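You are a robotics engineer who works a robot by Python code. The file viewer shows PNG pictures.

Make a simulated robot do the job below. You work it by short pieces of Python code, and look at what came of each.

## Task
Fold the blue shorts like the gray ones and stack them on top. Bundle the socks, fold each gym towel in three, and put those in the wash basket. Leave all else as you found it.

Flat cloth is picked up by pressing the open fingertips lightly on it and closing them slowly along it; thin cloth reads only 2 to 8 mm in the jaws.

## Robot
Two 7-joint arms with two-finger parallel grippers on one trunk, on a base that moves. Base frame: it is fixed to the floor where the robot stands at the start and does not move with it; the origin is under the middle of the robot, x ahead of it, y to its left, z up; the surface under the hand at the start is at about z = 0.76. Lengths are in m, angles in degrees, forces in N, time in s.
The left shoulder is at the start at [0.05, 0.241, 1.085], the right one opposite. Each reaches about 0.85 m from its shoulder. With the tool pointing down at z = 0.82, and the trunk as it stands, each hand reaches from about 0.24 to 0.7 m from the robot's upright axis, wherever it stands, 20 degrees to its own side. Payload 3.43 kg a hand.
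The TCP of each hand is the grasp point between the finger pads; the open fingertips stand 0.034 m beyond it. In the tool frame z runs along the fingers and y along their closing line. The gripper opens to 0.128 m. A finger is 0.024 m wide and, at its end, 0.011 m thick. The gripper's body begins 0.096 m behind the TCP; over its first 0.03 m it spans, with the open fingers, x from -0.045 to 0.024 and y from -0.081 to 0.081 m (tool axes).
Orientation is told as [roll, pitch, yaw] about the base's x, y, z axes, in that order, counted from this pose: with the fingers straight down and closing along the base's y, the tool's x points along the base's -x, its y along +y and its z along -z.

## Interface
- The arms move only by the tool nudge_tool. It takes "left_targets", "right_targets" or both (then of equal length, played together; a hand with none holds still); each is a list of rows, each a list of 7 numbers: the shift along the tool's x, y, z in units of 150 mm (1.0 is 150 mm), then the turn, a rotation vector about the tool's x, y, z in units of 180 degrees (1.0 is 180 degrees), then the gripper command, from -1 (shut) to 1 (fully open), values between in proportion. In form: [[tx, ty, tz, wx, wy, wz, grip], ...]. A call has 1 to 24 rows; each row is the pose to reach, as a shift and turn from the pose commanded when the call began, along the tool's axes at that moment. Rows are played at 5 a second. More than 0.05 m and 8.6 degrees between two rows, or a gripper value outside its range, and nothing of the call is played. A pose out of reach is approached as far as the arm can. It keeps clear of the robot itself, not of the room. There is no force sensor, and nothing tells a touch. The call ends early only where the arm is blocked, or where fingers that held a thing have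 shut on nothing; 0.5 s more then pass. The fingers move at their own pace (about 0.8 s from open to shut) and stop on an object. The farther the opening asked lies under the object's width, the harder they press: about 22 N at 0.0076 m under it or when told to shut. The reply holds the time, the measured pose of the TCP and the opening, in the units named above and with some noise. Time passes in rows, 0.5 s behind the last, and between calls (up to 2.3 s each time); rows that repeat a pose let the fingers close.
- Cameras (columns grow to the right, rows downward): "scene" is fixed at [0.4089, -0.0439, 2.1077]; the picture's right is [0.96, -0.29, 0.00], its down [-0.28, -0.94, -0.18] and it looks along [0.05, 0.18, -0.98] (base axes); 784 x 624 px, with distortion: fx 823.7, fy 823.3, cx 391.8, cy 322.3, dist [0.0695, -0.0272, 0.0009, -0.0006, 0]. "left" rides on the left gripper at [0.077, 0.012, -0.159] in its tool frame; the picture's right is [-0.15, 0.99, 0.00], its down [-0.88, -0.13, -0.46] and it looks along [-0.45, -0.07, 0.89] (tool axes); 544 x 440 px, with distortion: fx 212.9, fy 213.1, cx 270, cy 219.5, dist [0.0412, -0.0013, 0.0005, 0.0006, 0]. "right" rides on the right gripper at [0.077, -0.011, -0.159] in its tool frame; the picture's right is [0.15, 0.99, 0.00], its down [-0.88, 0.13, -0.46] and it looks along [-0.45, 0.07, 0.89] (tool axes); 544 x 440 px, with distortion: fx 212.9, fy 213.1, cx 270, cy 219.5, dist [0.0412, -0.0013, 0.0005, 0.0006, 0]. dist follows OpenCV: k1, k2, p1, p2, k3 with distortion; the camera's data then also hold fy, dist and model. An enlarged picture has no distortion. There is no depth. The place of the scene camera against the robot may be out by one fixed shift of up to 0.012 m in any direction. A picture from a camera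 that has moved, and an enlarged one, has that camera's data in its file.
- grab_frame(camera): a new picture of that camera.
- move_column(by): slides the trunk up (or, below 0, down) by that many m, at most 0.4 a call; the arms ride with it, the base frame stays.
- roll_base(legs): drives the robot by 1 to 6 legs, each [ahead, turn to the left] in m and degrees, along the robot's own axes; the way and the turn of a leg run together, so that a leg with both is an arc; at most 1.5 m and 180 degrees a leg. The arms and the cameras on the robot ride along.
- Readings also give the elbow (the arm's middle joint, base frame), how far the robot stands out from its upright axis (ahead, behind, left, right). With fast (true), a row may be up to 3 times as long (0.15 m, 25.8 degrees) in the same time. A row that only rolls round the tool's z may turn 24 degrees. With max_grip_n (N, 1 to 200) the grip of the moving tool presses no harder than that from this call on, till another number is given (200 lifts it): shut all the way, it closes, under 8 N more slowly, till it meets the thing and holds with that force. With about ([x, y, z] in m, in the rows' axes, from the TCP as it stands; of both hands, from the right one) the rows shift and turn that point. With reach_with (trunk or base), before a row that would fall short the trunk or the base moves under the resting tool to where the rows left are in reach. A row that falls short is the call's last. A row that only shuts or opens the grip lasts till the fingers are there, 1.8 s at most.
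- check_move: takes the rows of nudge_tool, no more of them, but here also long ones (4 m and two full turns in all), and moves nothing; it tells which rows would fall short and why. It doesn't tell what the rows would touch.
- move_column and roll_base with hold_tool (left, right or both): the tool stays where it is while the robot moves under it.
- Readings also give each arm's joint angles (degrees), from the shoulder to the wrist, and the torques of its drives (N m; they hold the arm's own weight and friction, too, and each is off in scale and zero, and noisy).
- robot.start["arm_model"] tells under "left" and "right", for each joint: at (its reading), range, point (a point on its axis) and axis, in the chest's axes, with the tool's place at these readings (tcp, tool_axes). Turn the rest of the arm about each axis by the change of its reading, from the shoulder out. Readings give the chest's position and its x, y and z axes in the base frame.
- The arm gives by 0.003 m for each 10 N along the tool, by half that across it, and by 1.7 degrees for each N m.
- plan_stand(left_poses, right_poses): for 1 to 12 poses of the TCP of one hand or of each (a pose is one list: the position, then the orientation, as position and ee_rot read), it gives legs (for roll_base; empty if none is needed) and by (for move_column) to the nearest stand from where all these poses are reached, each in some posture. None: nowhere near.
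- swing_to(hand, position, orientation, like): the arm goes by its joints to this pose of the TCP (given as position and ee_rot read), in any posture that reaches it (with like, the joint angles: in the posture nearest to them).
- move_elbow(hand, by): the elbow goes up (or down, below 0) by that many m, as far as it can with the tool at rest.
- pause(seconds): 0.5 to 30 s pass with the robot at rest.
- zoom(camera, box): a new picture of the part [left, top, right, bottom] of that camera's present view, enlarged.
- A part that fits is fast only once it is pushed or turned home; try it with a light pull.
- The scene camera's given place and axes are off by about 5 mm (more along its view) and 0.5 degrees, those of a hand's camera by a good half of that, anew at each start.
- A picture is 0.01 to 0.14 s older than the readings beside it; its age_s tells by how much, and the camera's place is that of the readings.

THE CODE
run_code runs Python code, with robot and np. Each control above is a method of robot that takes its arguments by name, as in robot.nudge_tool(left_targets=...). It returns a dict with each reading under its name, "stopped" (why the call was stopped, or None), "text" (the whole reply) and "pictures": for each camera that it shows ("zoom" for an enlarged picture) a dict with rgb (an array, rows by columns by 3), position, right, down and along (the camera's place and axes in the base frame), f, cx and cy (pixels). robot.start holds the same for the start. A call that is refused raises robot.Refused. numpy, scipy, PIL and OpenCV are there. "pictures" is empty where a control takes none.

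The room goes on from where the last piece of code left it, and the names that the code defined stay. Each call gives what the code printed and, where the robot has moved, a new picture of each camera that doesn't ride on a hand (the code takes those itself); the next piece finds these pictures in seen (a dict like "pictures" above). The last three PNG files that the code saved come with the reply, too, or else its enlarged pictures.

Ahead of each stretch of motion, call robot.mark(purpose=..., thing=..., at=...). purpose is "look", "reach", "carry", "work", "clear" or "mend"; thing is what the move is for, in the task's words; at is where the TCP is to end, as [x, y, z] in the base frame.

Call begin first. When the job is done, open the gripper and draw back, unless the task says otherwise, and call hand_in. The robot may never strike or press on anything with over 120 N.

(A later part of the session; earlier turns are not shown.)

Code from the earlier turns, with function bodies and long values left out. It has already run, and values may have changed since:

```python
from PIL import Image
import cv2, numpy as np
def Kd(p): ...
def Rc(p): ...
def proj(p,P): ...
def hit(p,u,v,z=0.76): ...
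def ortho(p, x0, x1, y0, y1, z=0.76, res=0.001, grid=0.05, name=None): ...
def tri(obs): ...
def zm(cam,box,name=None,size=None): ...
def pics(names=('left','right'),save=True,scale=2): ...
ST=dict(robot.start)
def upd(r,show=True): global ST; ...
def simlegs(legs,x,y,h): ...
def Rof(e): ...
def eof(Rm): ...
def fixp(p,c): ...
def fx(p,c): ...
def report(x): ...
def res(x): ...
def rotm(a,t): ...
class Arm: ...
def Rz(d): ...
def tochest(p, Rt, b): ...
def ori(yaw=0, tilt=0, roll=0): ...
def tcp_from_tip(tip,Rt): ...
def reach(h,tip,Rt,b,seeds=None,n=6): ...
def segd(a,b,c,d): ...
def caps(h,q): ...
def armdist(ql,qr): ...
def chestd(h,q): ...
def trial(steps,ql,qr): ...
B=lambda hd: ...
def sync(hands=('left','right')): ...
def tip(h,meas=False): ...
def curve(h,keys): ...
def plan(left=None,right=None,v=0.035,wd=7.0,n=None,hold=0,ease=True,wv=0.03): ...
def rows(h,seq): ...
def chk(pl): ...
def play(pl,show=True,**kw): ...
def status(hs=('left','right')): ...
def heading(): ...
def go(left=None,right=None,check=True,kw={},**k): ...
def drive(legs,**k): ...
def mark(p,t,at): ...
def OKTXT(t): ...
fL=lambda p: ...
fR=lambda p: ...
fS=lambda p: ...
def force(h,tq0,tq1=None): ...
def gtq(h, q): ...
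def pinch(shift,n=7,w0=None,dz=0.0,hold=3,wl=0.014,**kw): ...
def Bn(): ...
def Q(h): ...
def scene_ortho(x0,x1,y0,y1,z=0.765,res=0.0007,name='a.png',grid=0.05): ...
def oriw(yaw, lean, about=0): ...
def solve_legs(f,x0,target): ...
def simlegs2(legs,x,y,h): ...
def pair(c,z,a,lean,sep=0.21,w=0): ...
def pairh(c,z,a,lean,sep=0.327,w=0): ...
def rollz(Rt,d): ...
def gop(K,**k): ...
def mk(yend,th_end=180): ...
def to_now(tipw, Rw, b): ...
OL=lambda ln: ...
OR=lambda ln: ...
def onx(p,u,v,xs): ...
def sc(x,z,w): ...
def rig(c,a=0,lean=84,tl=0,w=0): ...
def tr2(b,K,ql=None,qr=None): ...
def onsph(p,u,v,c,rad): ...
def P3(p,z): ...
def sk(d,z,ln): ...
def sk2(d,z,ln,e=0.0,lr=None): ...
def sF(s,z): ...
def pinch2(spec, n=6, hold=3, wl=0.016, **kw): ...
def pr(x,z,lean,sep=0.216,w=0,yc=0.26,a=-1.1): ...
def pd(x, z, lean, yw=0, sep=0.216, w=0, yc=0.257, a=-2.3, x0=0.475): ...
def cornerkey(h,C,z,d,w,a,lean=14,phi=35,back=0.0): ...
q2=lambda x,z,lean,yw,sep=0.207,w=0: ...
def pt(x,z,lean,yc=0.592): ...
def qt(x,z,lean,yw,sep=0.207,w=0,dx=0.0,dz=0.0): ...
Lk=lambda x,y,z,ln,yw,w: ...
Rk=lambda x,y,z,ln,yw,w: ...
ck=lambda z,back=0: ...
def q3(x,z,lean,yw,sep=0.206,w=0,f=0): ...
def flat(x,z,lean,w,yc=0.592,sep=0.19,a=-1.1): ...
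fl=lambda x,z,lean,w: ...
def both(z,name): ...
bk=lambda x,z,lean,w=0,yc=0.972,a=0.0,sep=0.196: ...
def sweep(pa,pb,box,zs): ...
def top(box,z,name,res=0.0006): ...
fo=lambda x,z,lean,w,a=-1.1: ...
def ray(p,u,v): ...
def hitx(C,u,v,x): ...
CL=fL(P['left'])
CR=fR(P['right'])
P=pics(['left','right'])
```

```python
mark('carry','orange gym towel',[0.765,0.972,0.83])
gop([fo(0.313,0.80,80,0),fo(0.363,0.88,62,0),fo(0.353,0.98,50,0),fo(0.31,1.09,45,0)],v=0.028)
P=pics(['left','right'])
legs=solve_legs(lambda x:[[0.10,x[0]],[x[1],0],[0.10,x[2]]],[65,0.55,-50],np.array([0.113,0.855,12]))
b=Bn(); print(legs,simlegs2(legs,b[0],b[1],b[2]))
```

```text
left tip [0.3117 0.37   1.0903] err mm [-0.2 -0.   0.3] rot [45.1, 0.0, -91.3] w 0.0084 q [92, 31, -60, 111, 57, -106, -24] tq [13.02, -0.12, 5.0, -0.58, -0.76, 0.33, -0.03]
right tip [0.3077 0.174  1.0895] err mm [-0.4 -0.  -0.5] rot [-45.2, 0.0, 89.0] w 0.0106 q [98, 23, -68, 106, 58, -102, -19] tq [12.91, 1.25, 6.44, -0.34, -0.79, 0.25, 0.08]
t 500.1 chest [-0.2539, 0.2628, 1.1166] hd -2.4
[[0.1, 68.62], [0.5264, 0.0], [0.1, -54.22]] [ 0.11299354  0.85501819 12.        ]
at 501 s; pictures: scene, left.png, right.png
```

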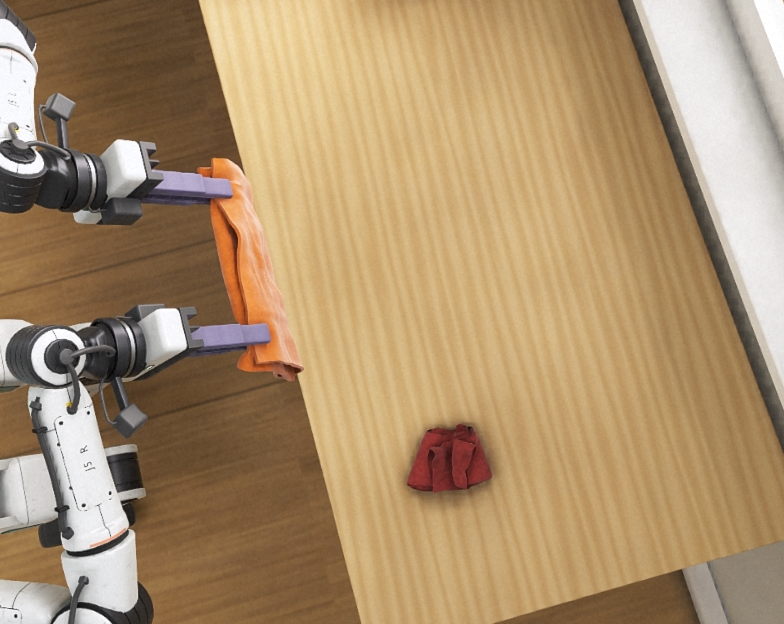

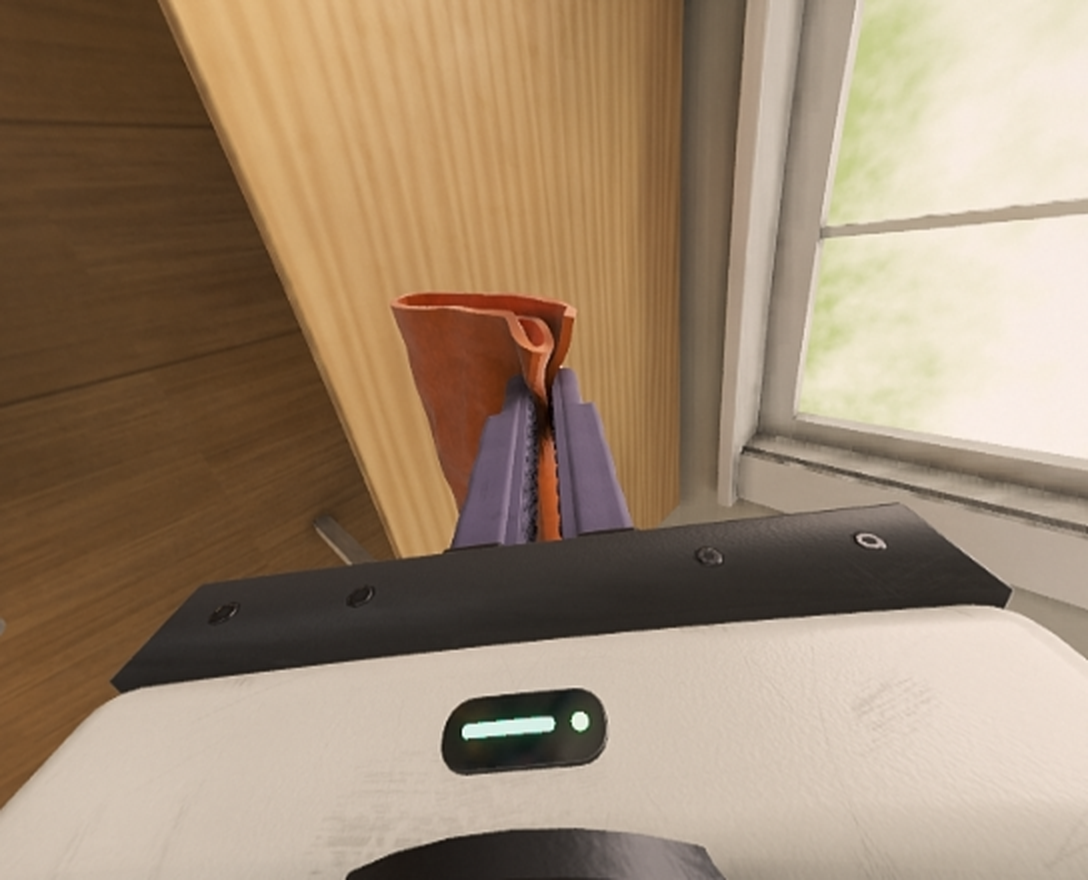

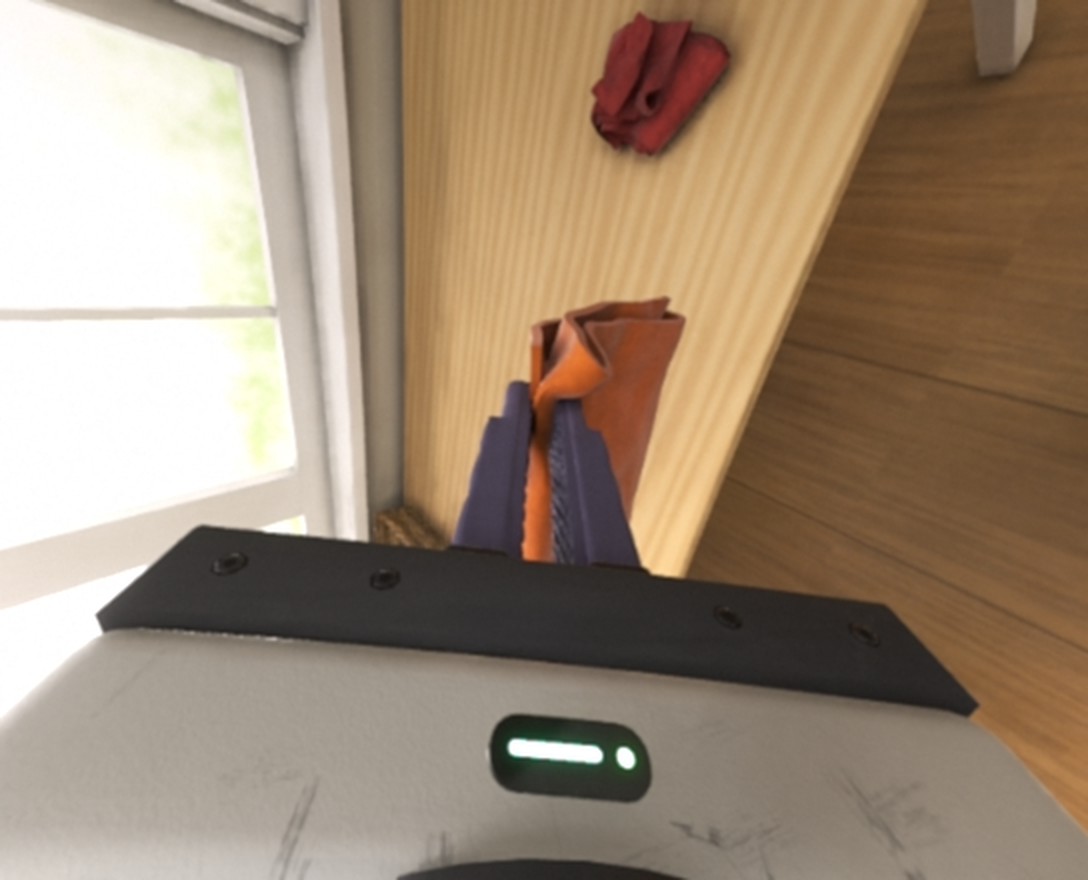

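```python
drive(legs)
P=pics(['left','right'])
top((0.60,1.04,0.72,1.22),0.85,'a.png')
```

```text
stopped None
left tip [0.6484 1.0815 1.0897] err mm [0. 0. 0.] rot [45.0, 0.0, -77.9] w 0.0083 q [92, 31, -60, 111, 57, -106, -23] tq [12.82, 0.67, 4.98, -0.8, -0.74, 0.34, -0.13]
right tip [0.6901 0.8902 1.0883] err mm [0. 0. 0.] rot [-45.2, 0.1, 102.0] w 0.0083 q [98, 23, -68, 106, 58, -102, -19] tq [14.19, 0.51, 6.61, -0.73, -0.91, -0.14, 0.18]
t 510.8 chest [0.1232, 0.8471, 1.1166] hd 11.0
at 512 s; pictures: scene, left.png, right.png, a.png
```

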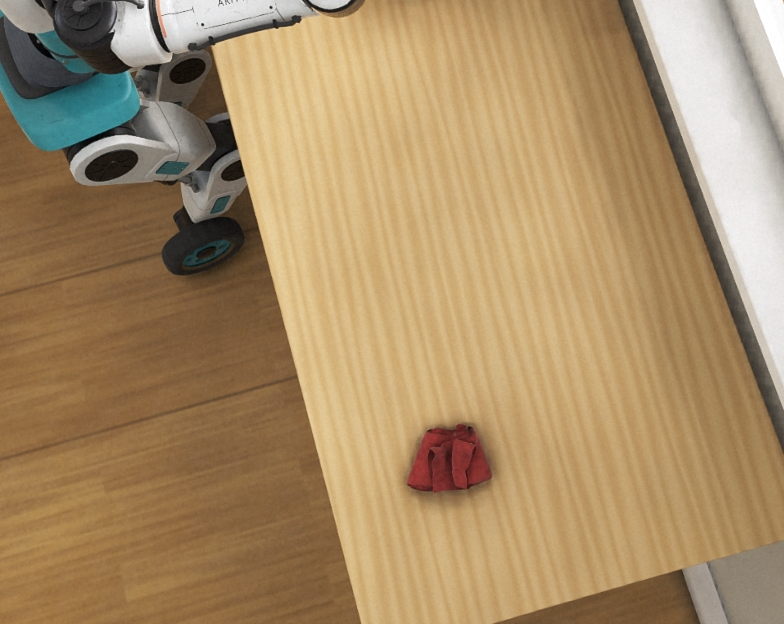

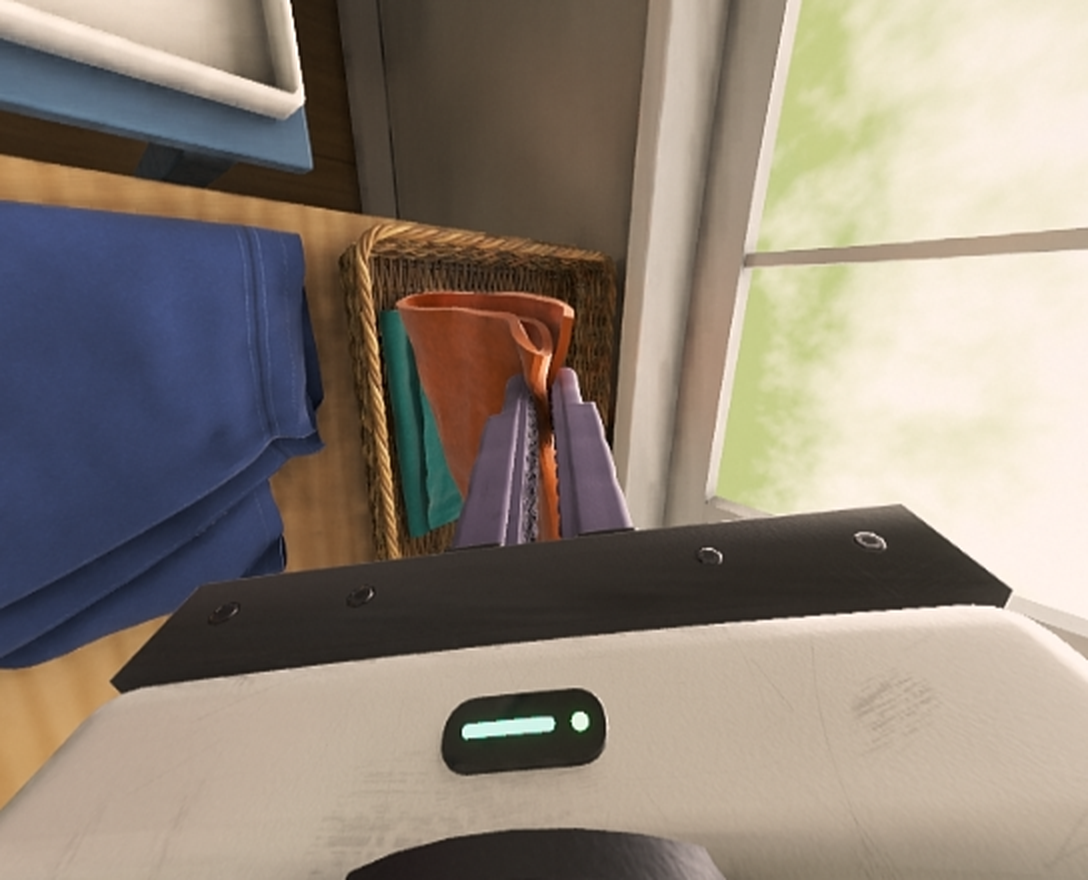

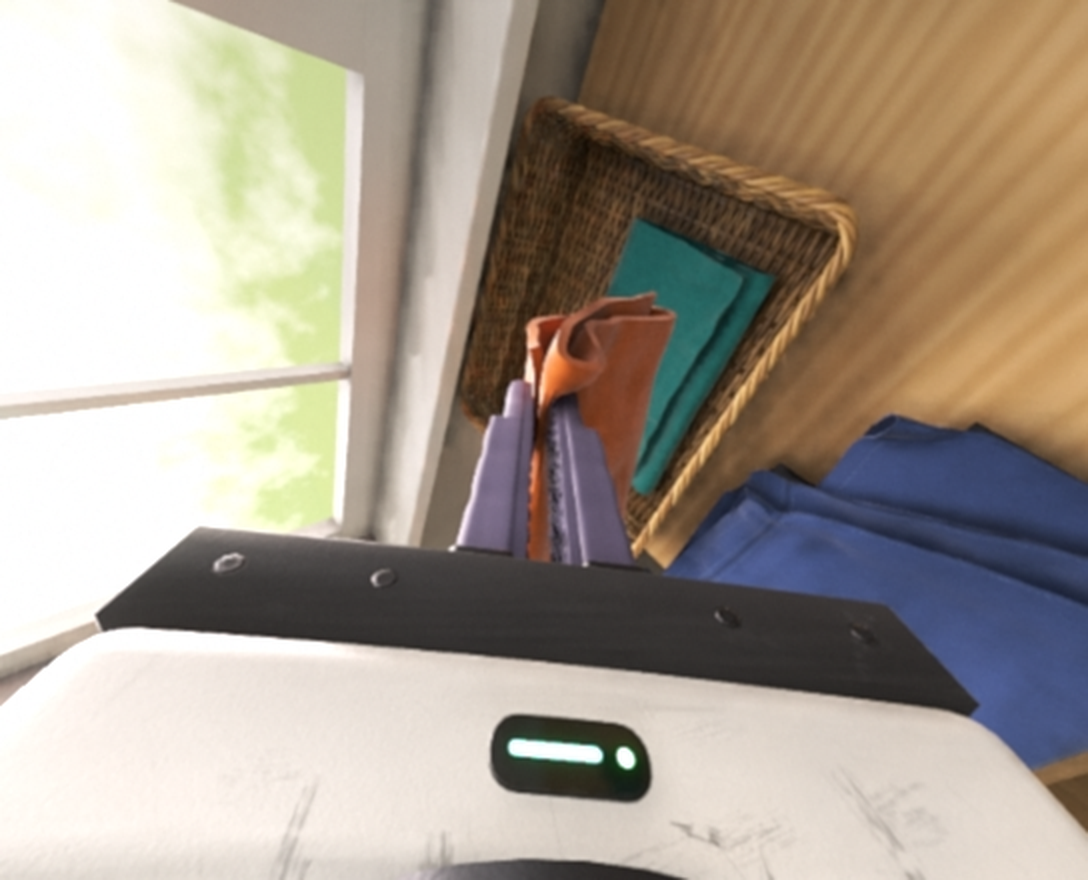

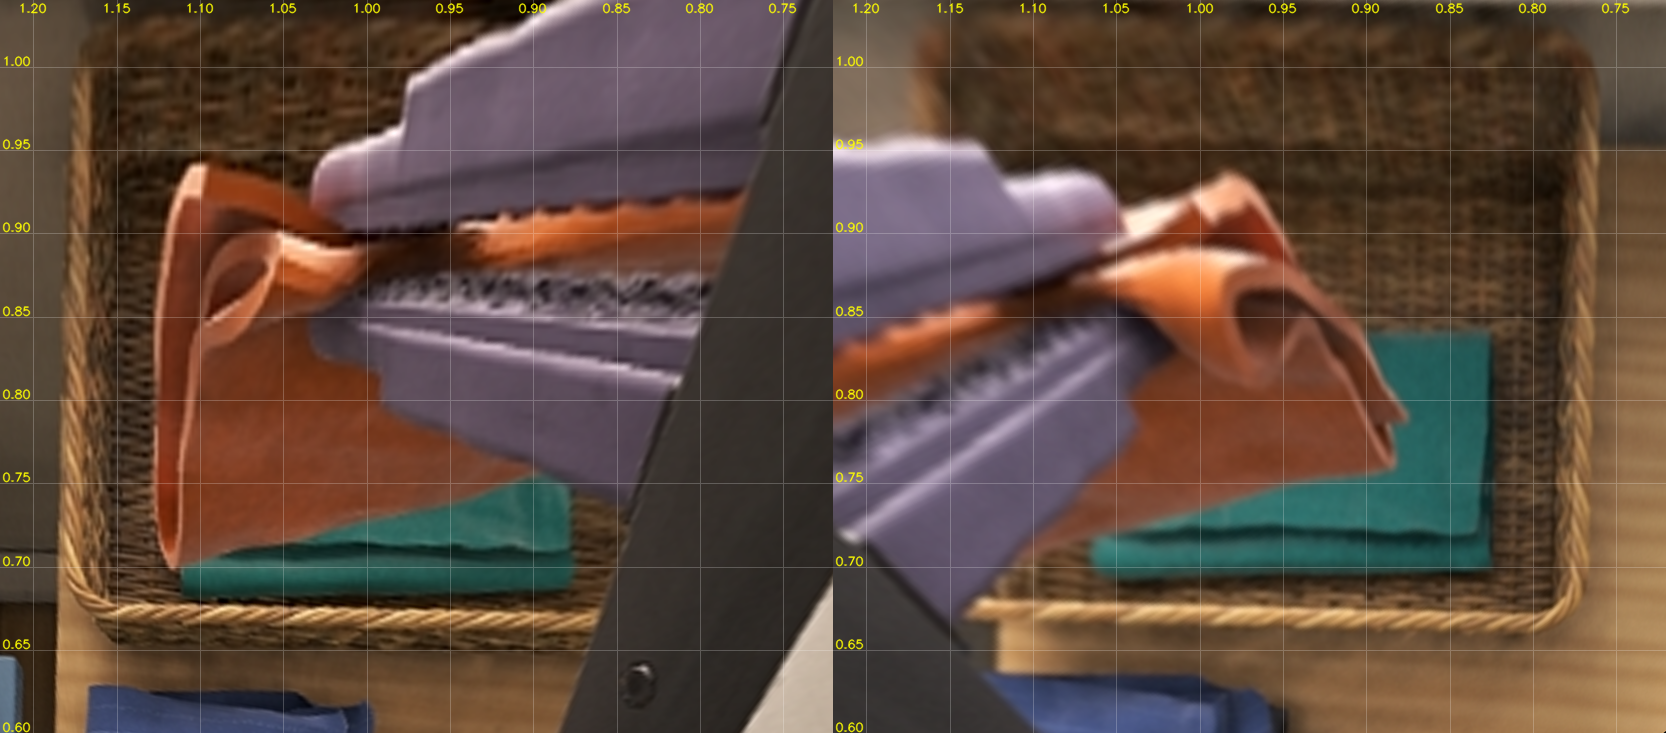

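```python
CL=fL(P['left']);CR=fR(P['right'])
tl,tr=tip('left'),tip('right'); tl=np.array(tl);tr=np.array(tr)
lat=(tl-tr); lat[2]=0; lat/=np.linalg.norm(lat); fw=np.array([lat[1],-lat[0],0])
def hitp(C,u,v,p0,n):
    r=ray(C,u,v); return C['position']+r*((p0-C['position'])@n)/(r@n)
for u,v in [(396,303),(570,308),(545,350)]:
    X=hitp(CL,u/2,v/2,tl+lat*0.044,lat); print('L',np.round([(X-tl)@fw,(X-tl)[2]],3))
for u,v in [(673,313),(655,293),(530,322)]:
    X=hitp(CR,u/2,v/2,tr-lat*0.044,lat); print('R',np.round([(X-tr)@fw,(X-tr)[2]],3))
K=[bk(0.80,1.05,50,a=3),bk(0.872,0.949,52),bk(0.858,0.907,48),bk(0.814,0.860,37),bk(0.772,0.803,27)]
pl=plan([k[0] for k in K],[k[1] for k in K],v=0.03)
r=robot.check_move(**{h+'_targets':rows(h,[s[i] for i in np.unique(np.linspace(0,len(s)-1,min(len(s),24)).round().astype(int))]) for h,s in pl.items()}); print(r['text'])
```

```text
L [-0.017 -0.087]
L [-0.013  0.036]
L [-0.053  0.064]
R [-0.011 -0.084]
R [ 0.044 -0.156]
R [-0.012  0.027]
every row is in reach
at 512 s; pictures: scene
```

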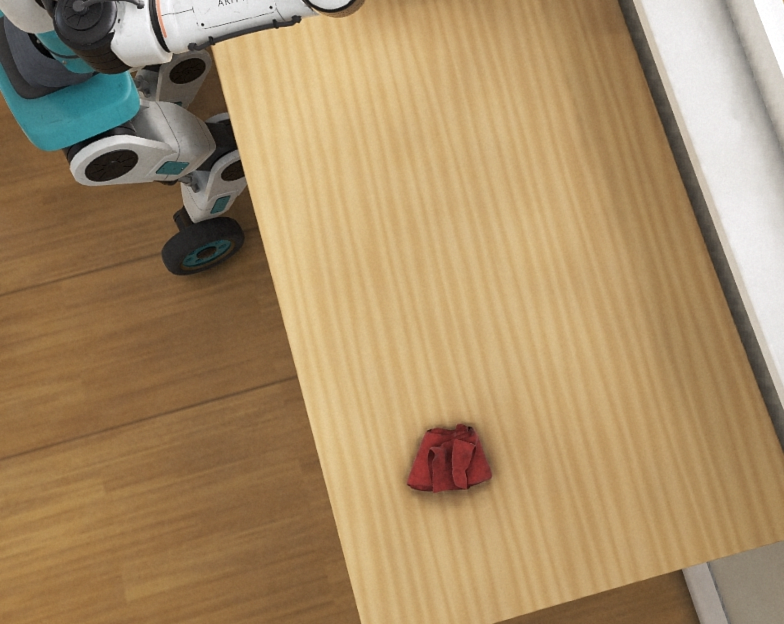

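```python
gop(K[:2],v=0.028)
P=pics(['left','right'])
top((0.64,1.04,0.76,1.19),0.79,'a.png')
```

```text
left tip [0.8718 1.0691 0.9491] err mm [-0.2 -0.9  0.1] rot [51.8, 0.2, -90.1] w 0.0083 q [79, 17, -70, 66, 42, -59, -49] tq [18.74, 0.63, 4.79, 1.81, -0.71, 0.75, -0.09]
right tip [0.873  0.8739 0.9497] err mm [ 1.  -0.1  0.7] rot [-52.0, -0.2, 90.1] w 0.0083 q [84, 17, -81, 75, 34, -76, -19] tq [17.47, 0.64, 6.84, 0.95, -0.88, 0.08, 0.13]
t 515.7 chest [0.1235, 0.8471, 1.1172] hd 11.0
at 516 s; pictures: scene, left.png, right.png, a.png
```

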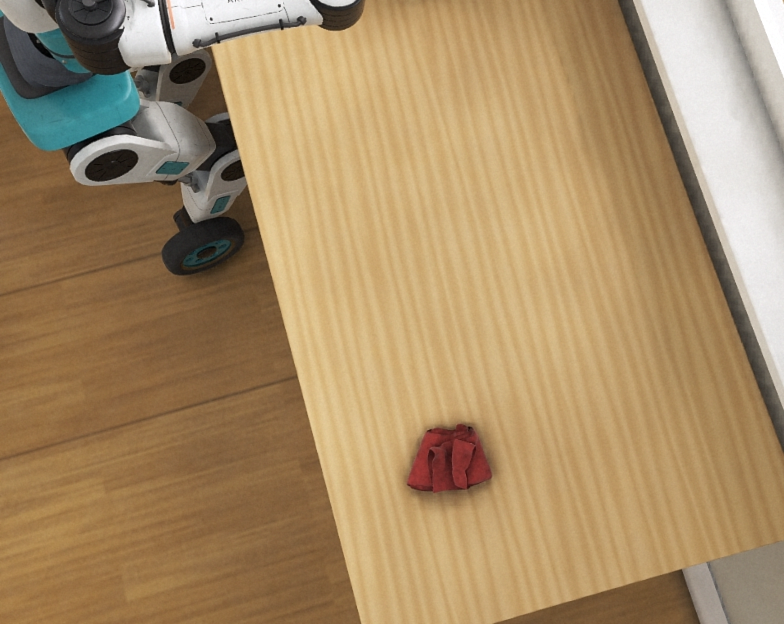

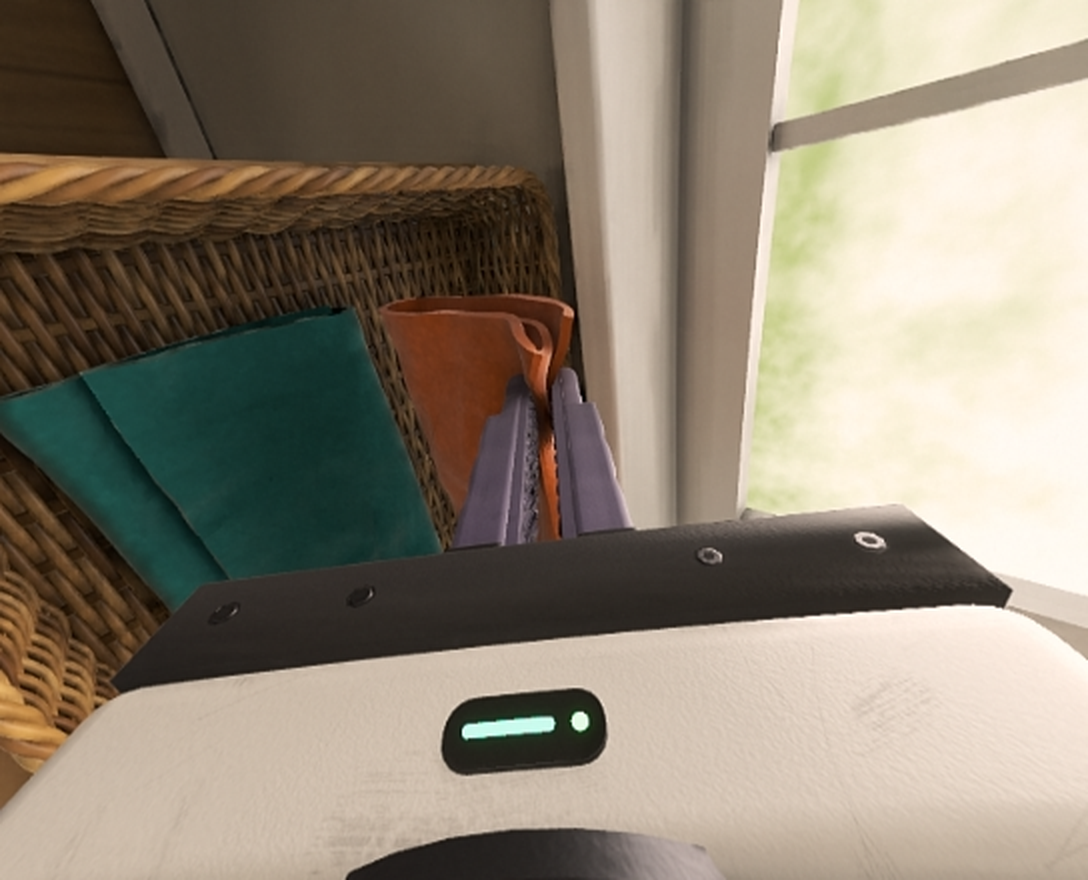

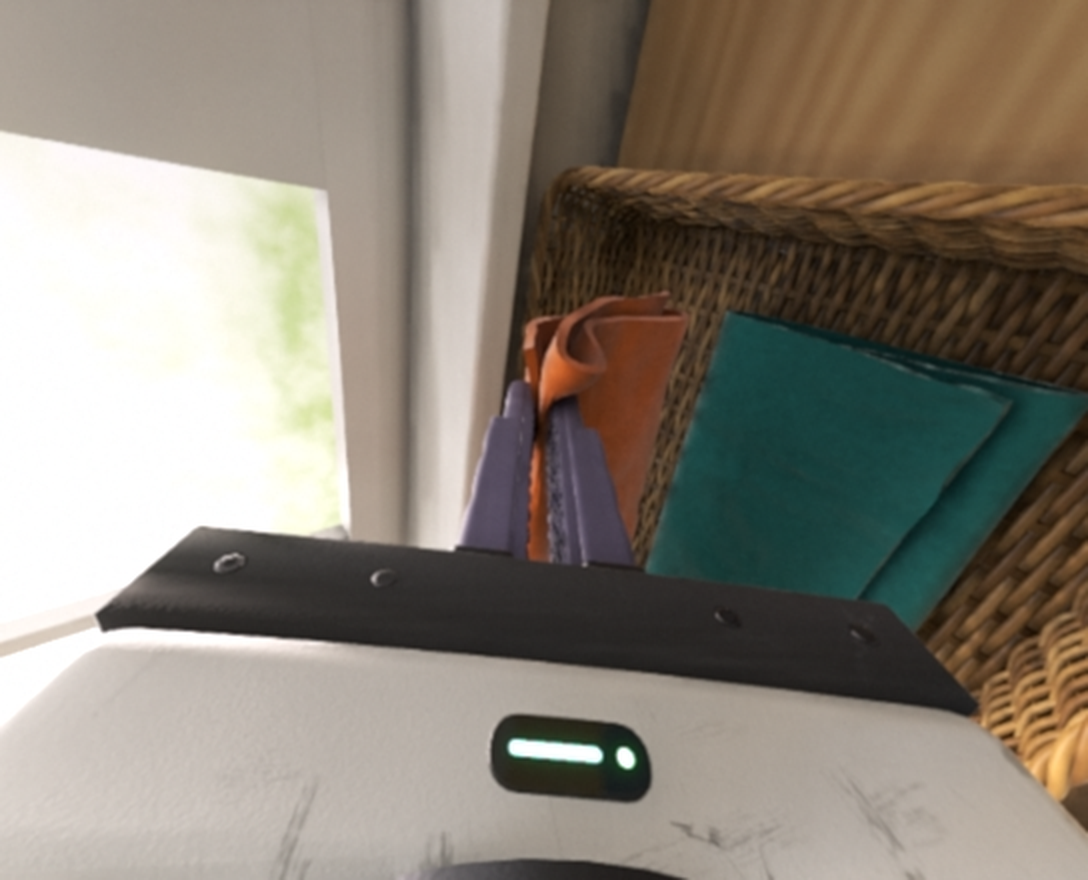

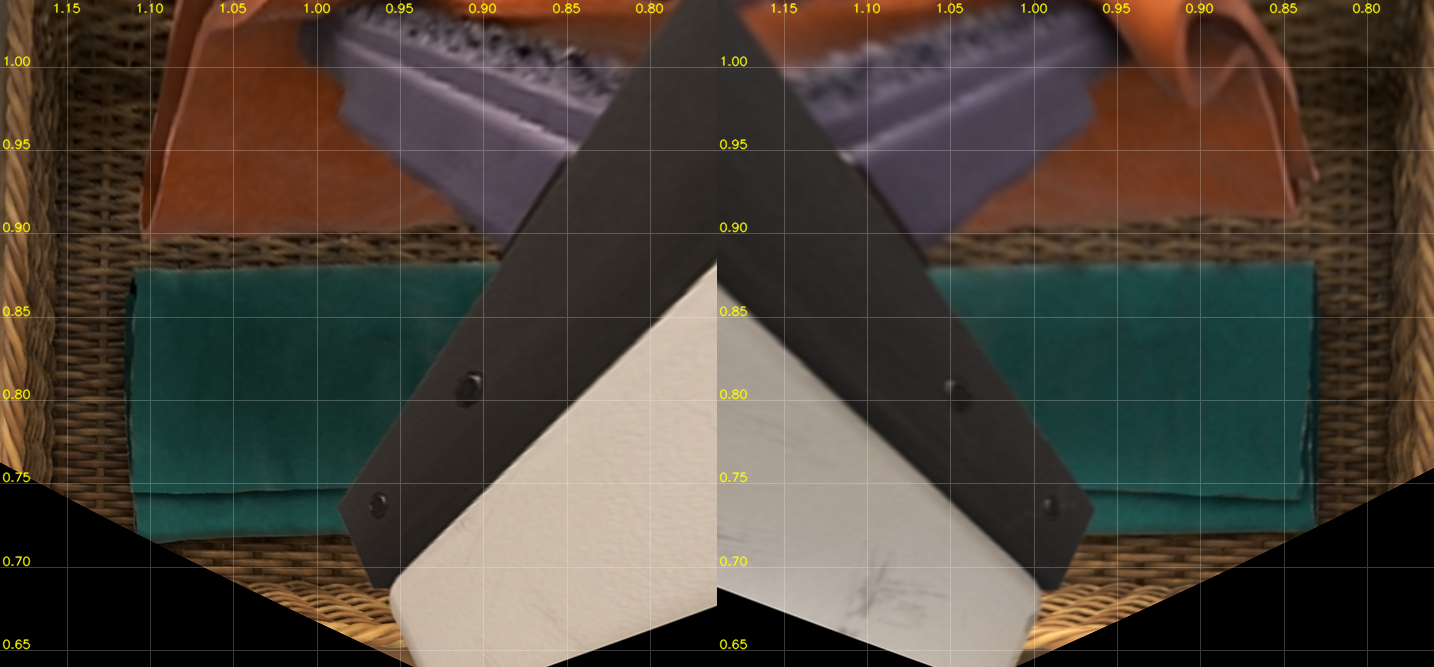

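```python
gop([bk(0.860,0.906,48),bk(0.814,0.859,37),bk(0.768,0.803,26)],v=0.018)
P=pics(['left','right'])
top((0.64,1.04,0.76,1.19),0.795,'a.png')
```

```text
left tip [0.7678 1.0692 0.803 ] err mm [-0.2 -0.8  0. ] rot [26.0, -0.1, -90.0] w 0.0083 q [72, 19, -73, 68, 55, -73, -53] tq [16.8, 0.49, 5.12, 1.65, -0.24, 0.28, -0.08]
right tip [0.7685 0.8745 0.8041] err mm [0.5 0.5 1.1] rot [-25.9, -0.1, 90.1] w 0.0083 q [75, 17, -79, 76, 50, -82, -21] tq [15.66, 0.64, 6.81, 2.06, -0.24, -0.08, 0.04]
t 519.5 chest [0.1233, 0.8471, 1.1169] hd 11.0
at 520 s; pictures: scene, left.png, right.png, a.png
```

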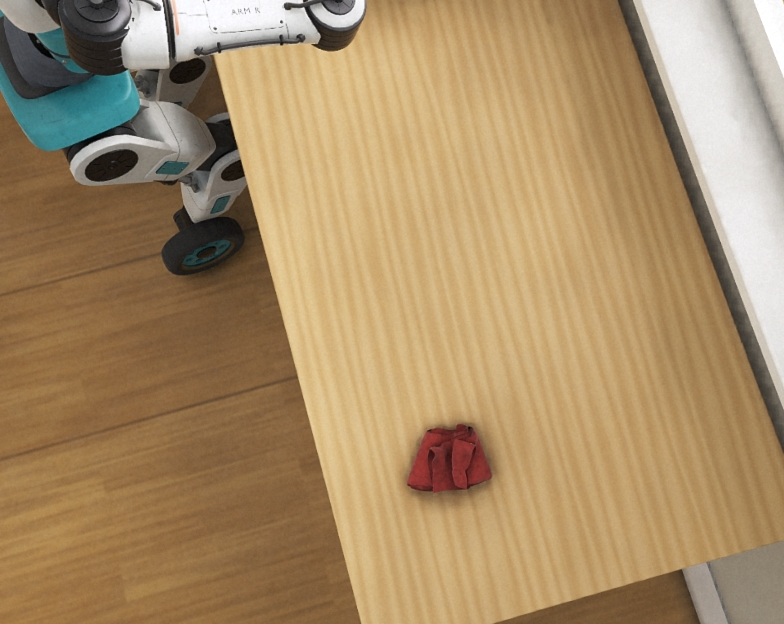

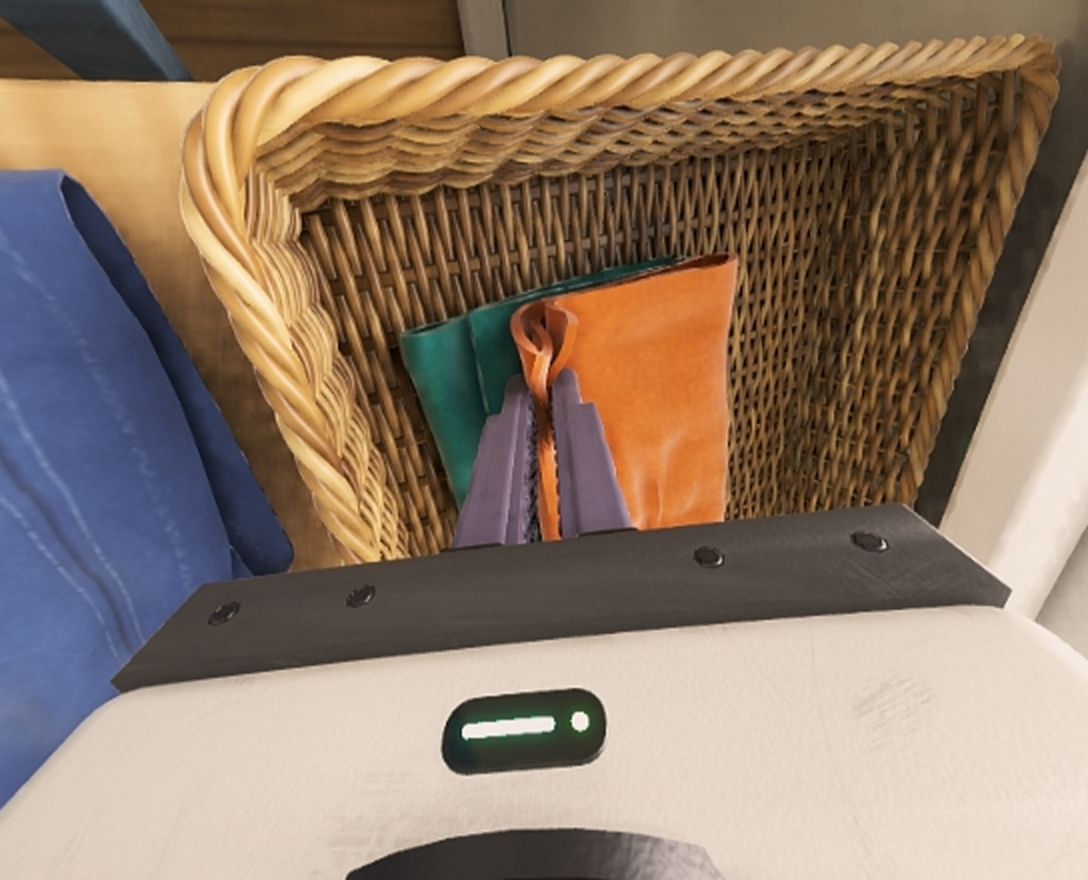

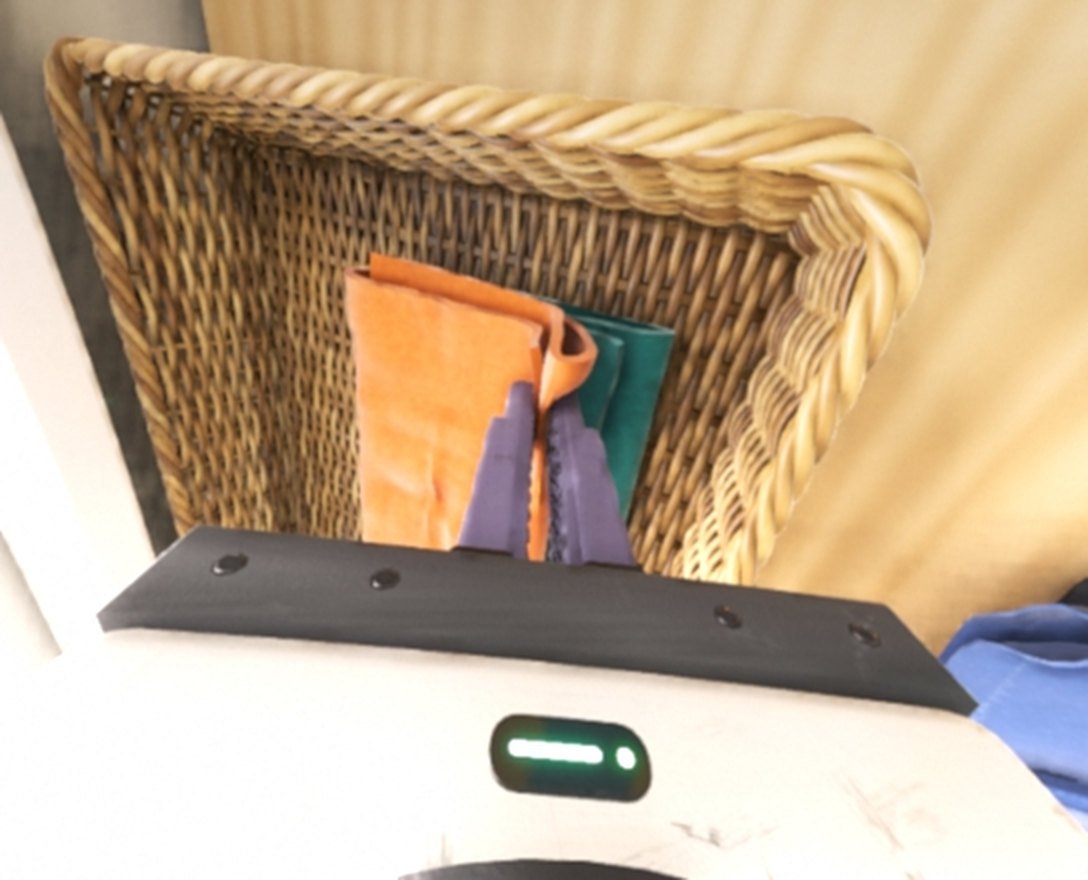

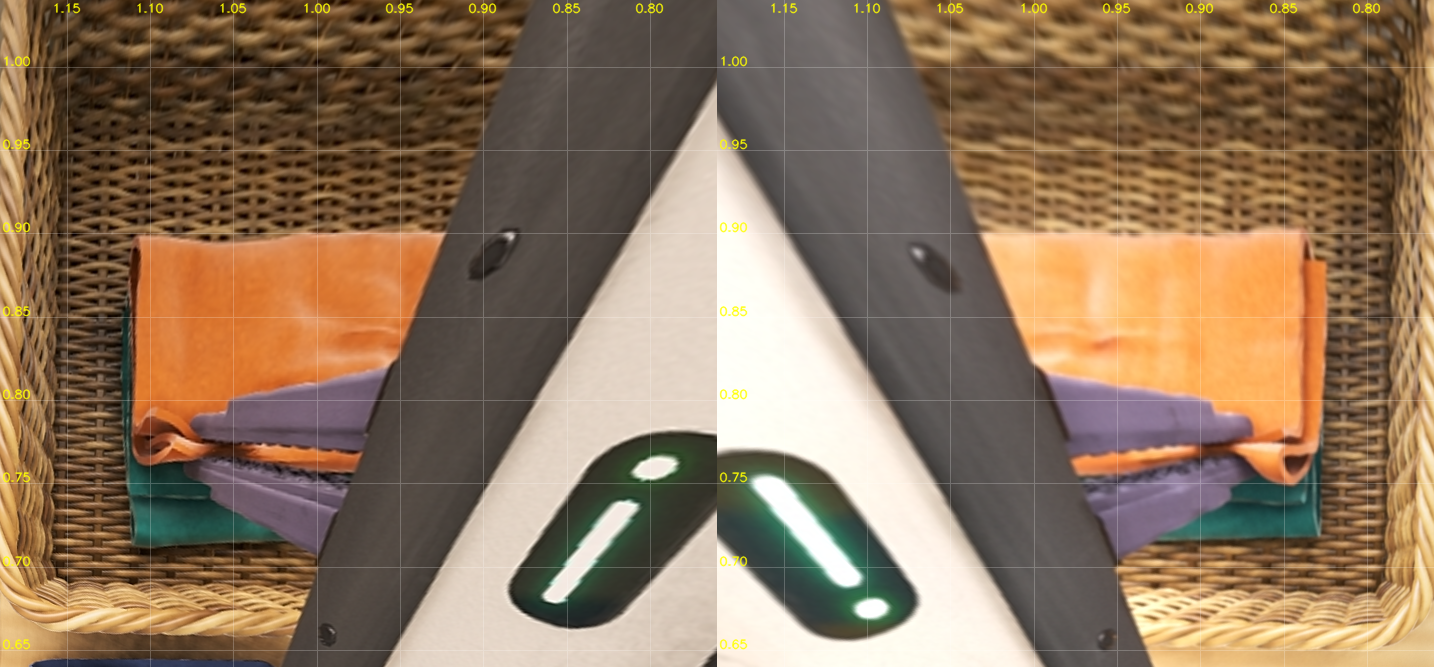

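```python
gop([bk(0.758,0.803,25)],n=2)
mark('clear','orange gym towel',[0.69,0.972,1.02])
gop([bk(0.757,0.804,25,.026)],n=3,ease=False)
gop([bk(0.744,0.824,23,.028),bk(0.736,0.864,20,.028),bk(0.72,0.93,18,.028),bk(0.70,0.99,20,.028,a=5)],v=0.02)
P=pics(['left','right'])
top((0.64,1.04,0.76,1.19),0.797,'a.png')
```

```text
left tip [0.7589 1.0698 0.8032] err mm [ 0.9 -0.2  0.2] rot [25.0, -0.2, -90.0] w 0.0083 q [72, 20, -73, 70, 56, -74, -52] tq [17.3, -0.23, 4.33, 1.55, -0.39, 0.14, 0.02]
right tip [0.7587 0.8738 0.8042] err mm [ 0.7 -0.2  1.2] rot [-25.1, 0.1, 90.2] w 0.0083 q [74, 18, -79, 78, 51, -84, -20] tq [15.63, -0.02, 6.16, 1.9, -0.27, -0.27, 0.07]
t 520.4 chest [0.1235, 0.8471, 1.1169] hd 11.0
left tip [0.7577 1.0698 0.8035] err mm [ 0.7 -0.2 -0.5] rot [25.1, 0.0, -89.9] w 0.0264 q [72, 20, -73, 70, 55, -74, -52] tq [16.42, 0.5, 4.85, 2.16, -0.3, 0.53, 0.03]
right tip [0.7578 0.874  0.8042] err mm [ 0.8 -0.   0.2] rot [-25.2, 0.1, 90.1] w 0.0262 q [74, 18, -79, 78, 51, -84, -20] tq [15.83, 0.6, 6.6, 2.86, -0.48, 0.07, 0.03]
t 521.5 chest [0.1233, 0.8471, 1.1169] hd 11.0
left tip [0.692  1.0693 0.9901] err mm [ 0.6 -0.4  0.1] rot [19.9, -0.1, -84.9] w 0.0262 q [89, 22, -65, 80, 69, -101, -43] tq [16.28, -0.46, 5.13, 0.6, -0.28, 0.37, -0.02]
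right tip [0.709  0.8742 0.9903] err mm [ 0.5 -0.2  0.3] rot [-19.9, 0.1, 95.1] w 0.0262 q [93, 18, -71, 82, 71, -102, -25] tq [15.2, 0.37, 6.15, 1.35, -0.37, 0.14, 0.09]
t 525.1 chest [0.1234, 0.847, 1.1172] hd 11.0
at 525 s; pictures: scene, left.png, right.png, a.png
```

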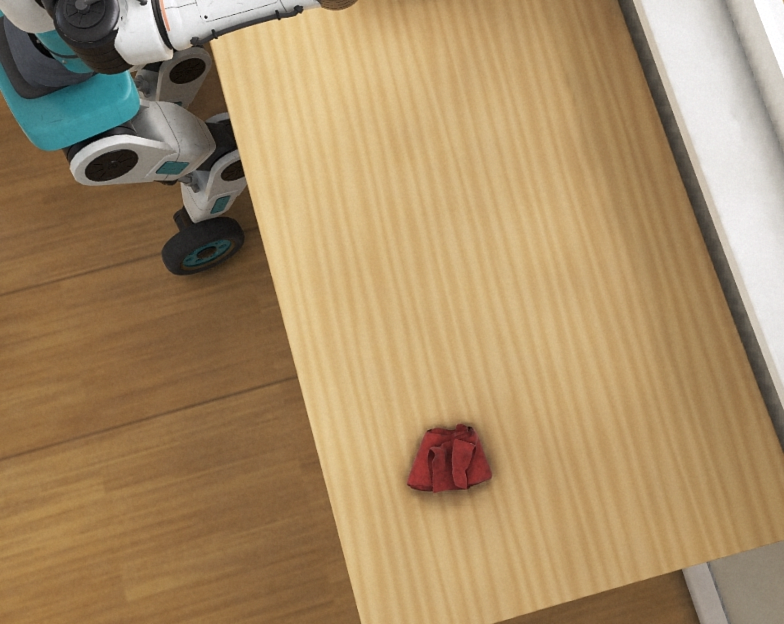

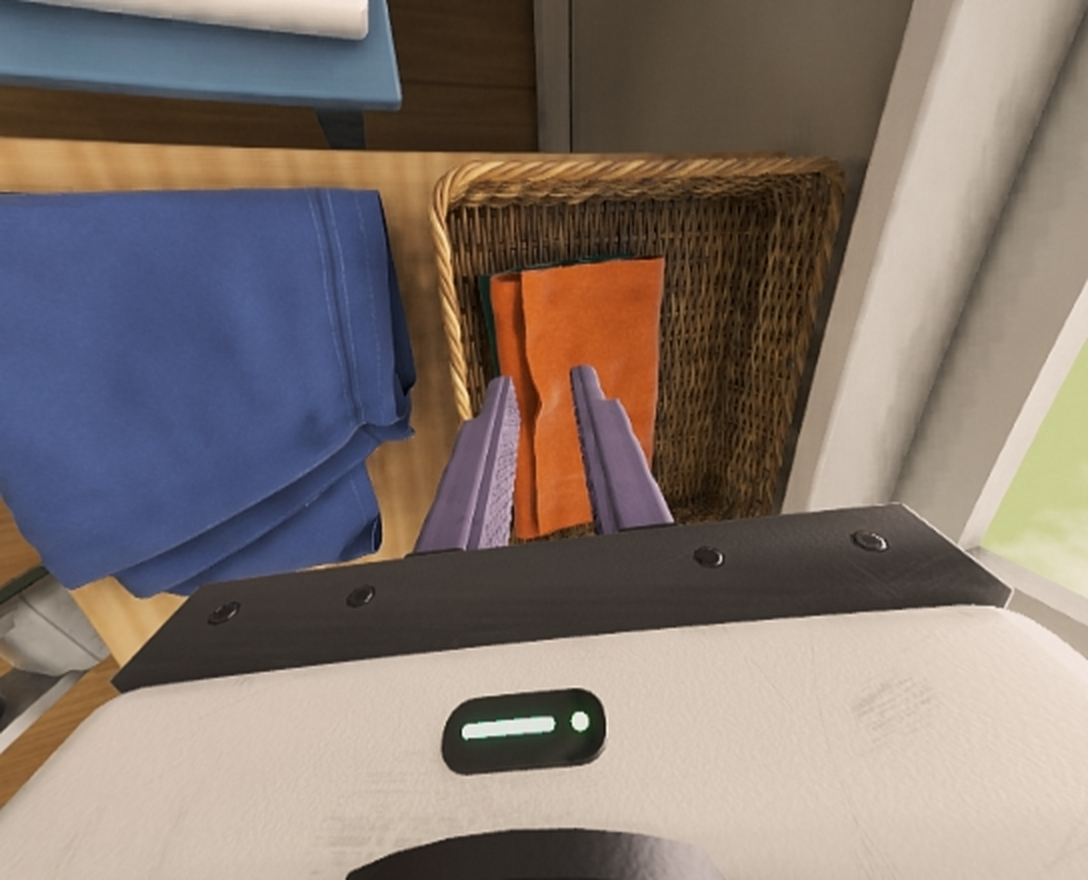

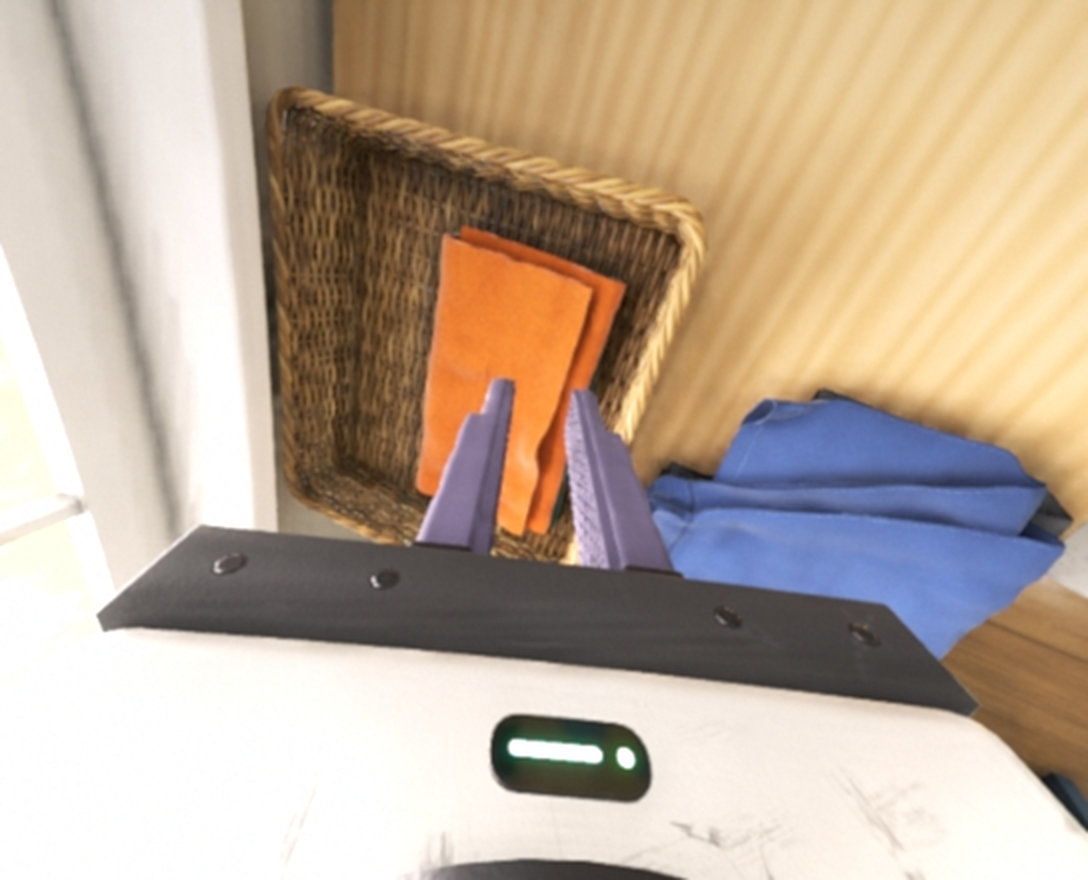

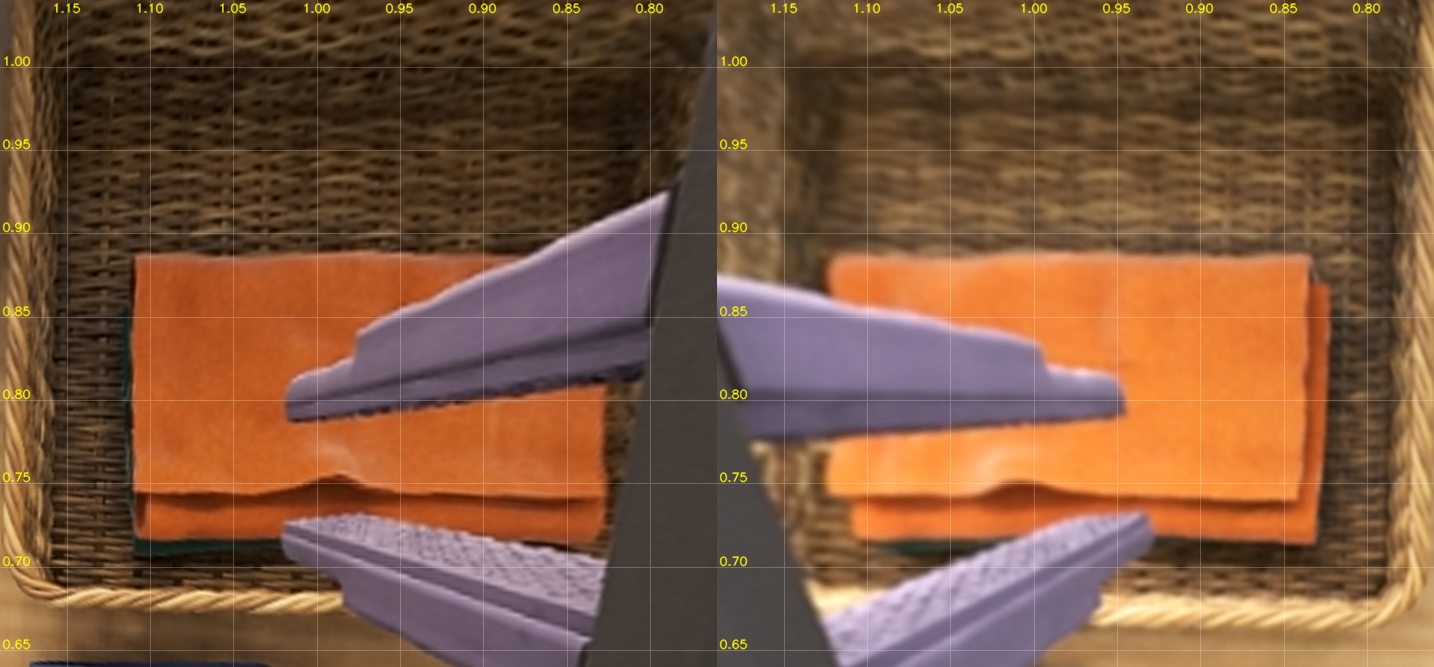

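```python
z=robot.zoom(camera='scene',box=[385,405,515,510])['pictures']['zoom']
Image.fromarray(z['rgb']).save('z.png')
scene_ortho(0.40,0.62,-0.15,0.07,0.78,0.0003,'a.png')
print(ST['text'] if 'text' in ST else ST.keys())
```

```text
clock: 525.1
left_position: [0.6805, 1.0683, 1.0221]
left_ee_rot: [19.9, -0.1, -84.9]
left_grip_width: 0.0262
left_joint angles: [89.4, 21.9, -65.1, 80.5, 69.3, -101.0, -43.3]
left_joint torques: [16.28, -0.46, 5.13, 0.6, -0.28, 0.37, -0.02]
left_elbow: [0.397, 1.246, 1.123]
right_position: [0.6975, 0.8732, 1.0223]
right_ee_rot: [-19.9, 0.1, 95.1]
right_grip_width: 0.0262
right_joint angles: [93.4, 18.3, -71.3, 82.1, 71.4, -102.5, -25.1]
right_joint torques: [15.2, 0.37, 6.15, 1.35, -0.37, 0.14, 0.09]
right_elbow: [0.527, 0.599, 1.142]
left joints allow a turn about the tool's z of: [130.0, -220.0]
right joints allow a turn about the tool's z of: [200.0, -150.0]
trunk travel left (down, up): [-0.288, 0.113]
robot x, y, heading: [0.1211, 0.8513, 11.2]
stands out: [0.62, 0.28, 0.41, 0.39]
chest position: [0.1234, 0.847, 1.1172]
chest axes: [[0.9817, 0.1904, 0.0], [-0.1904, 0.9817, 0.0], [0.0, 0.0, 1.0]]
at 525 s; pictures: z.png, a.png
```

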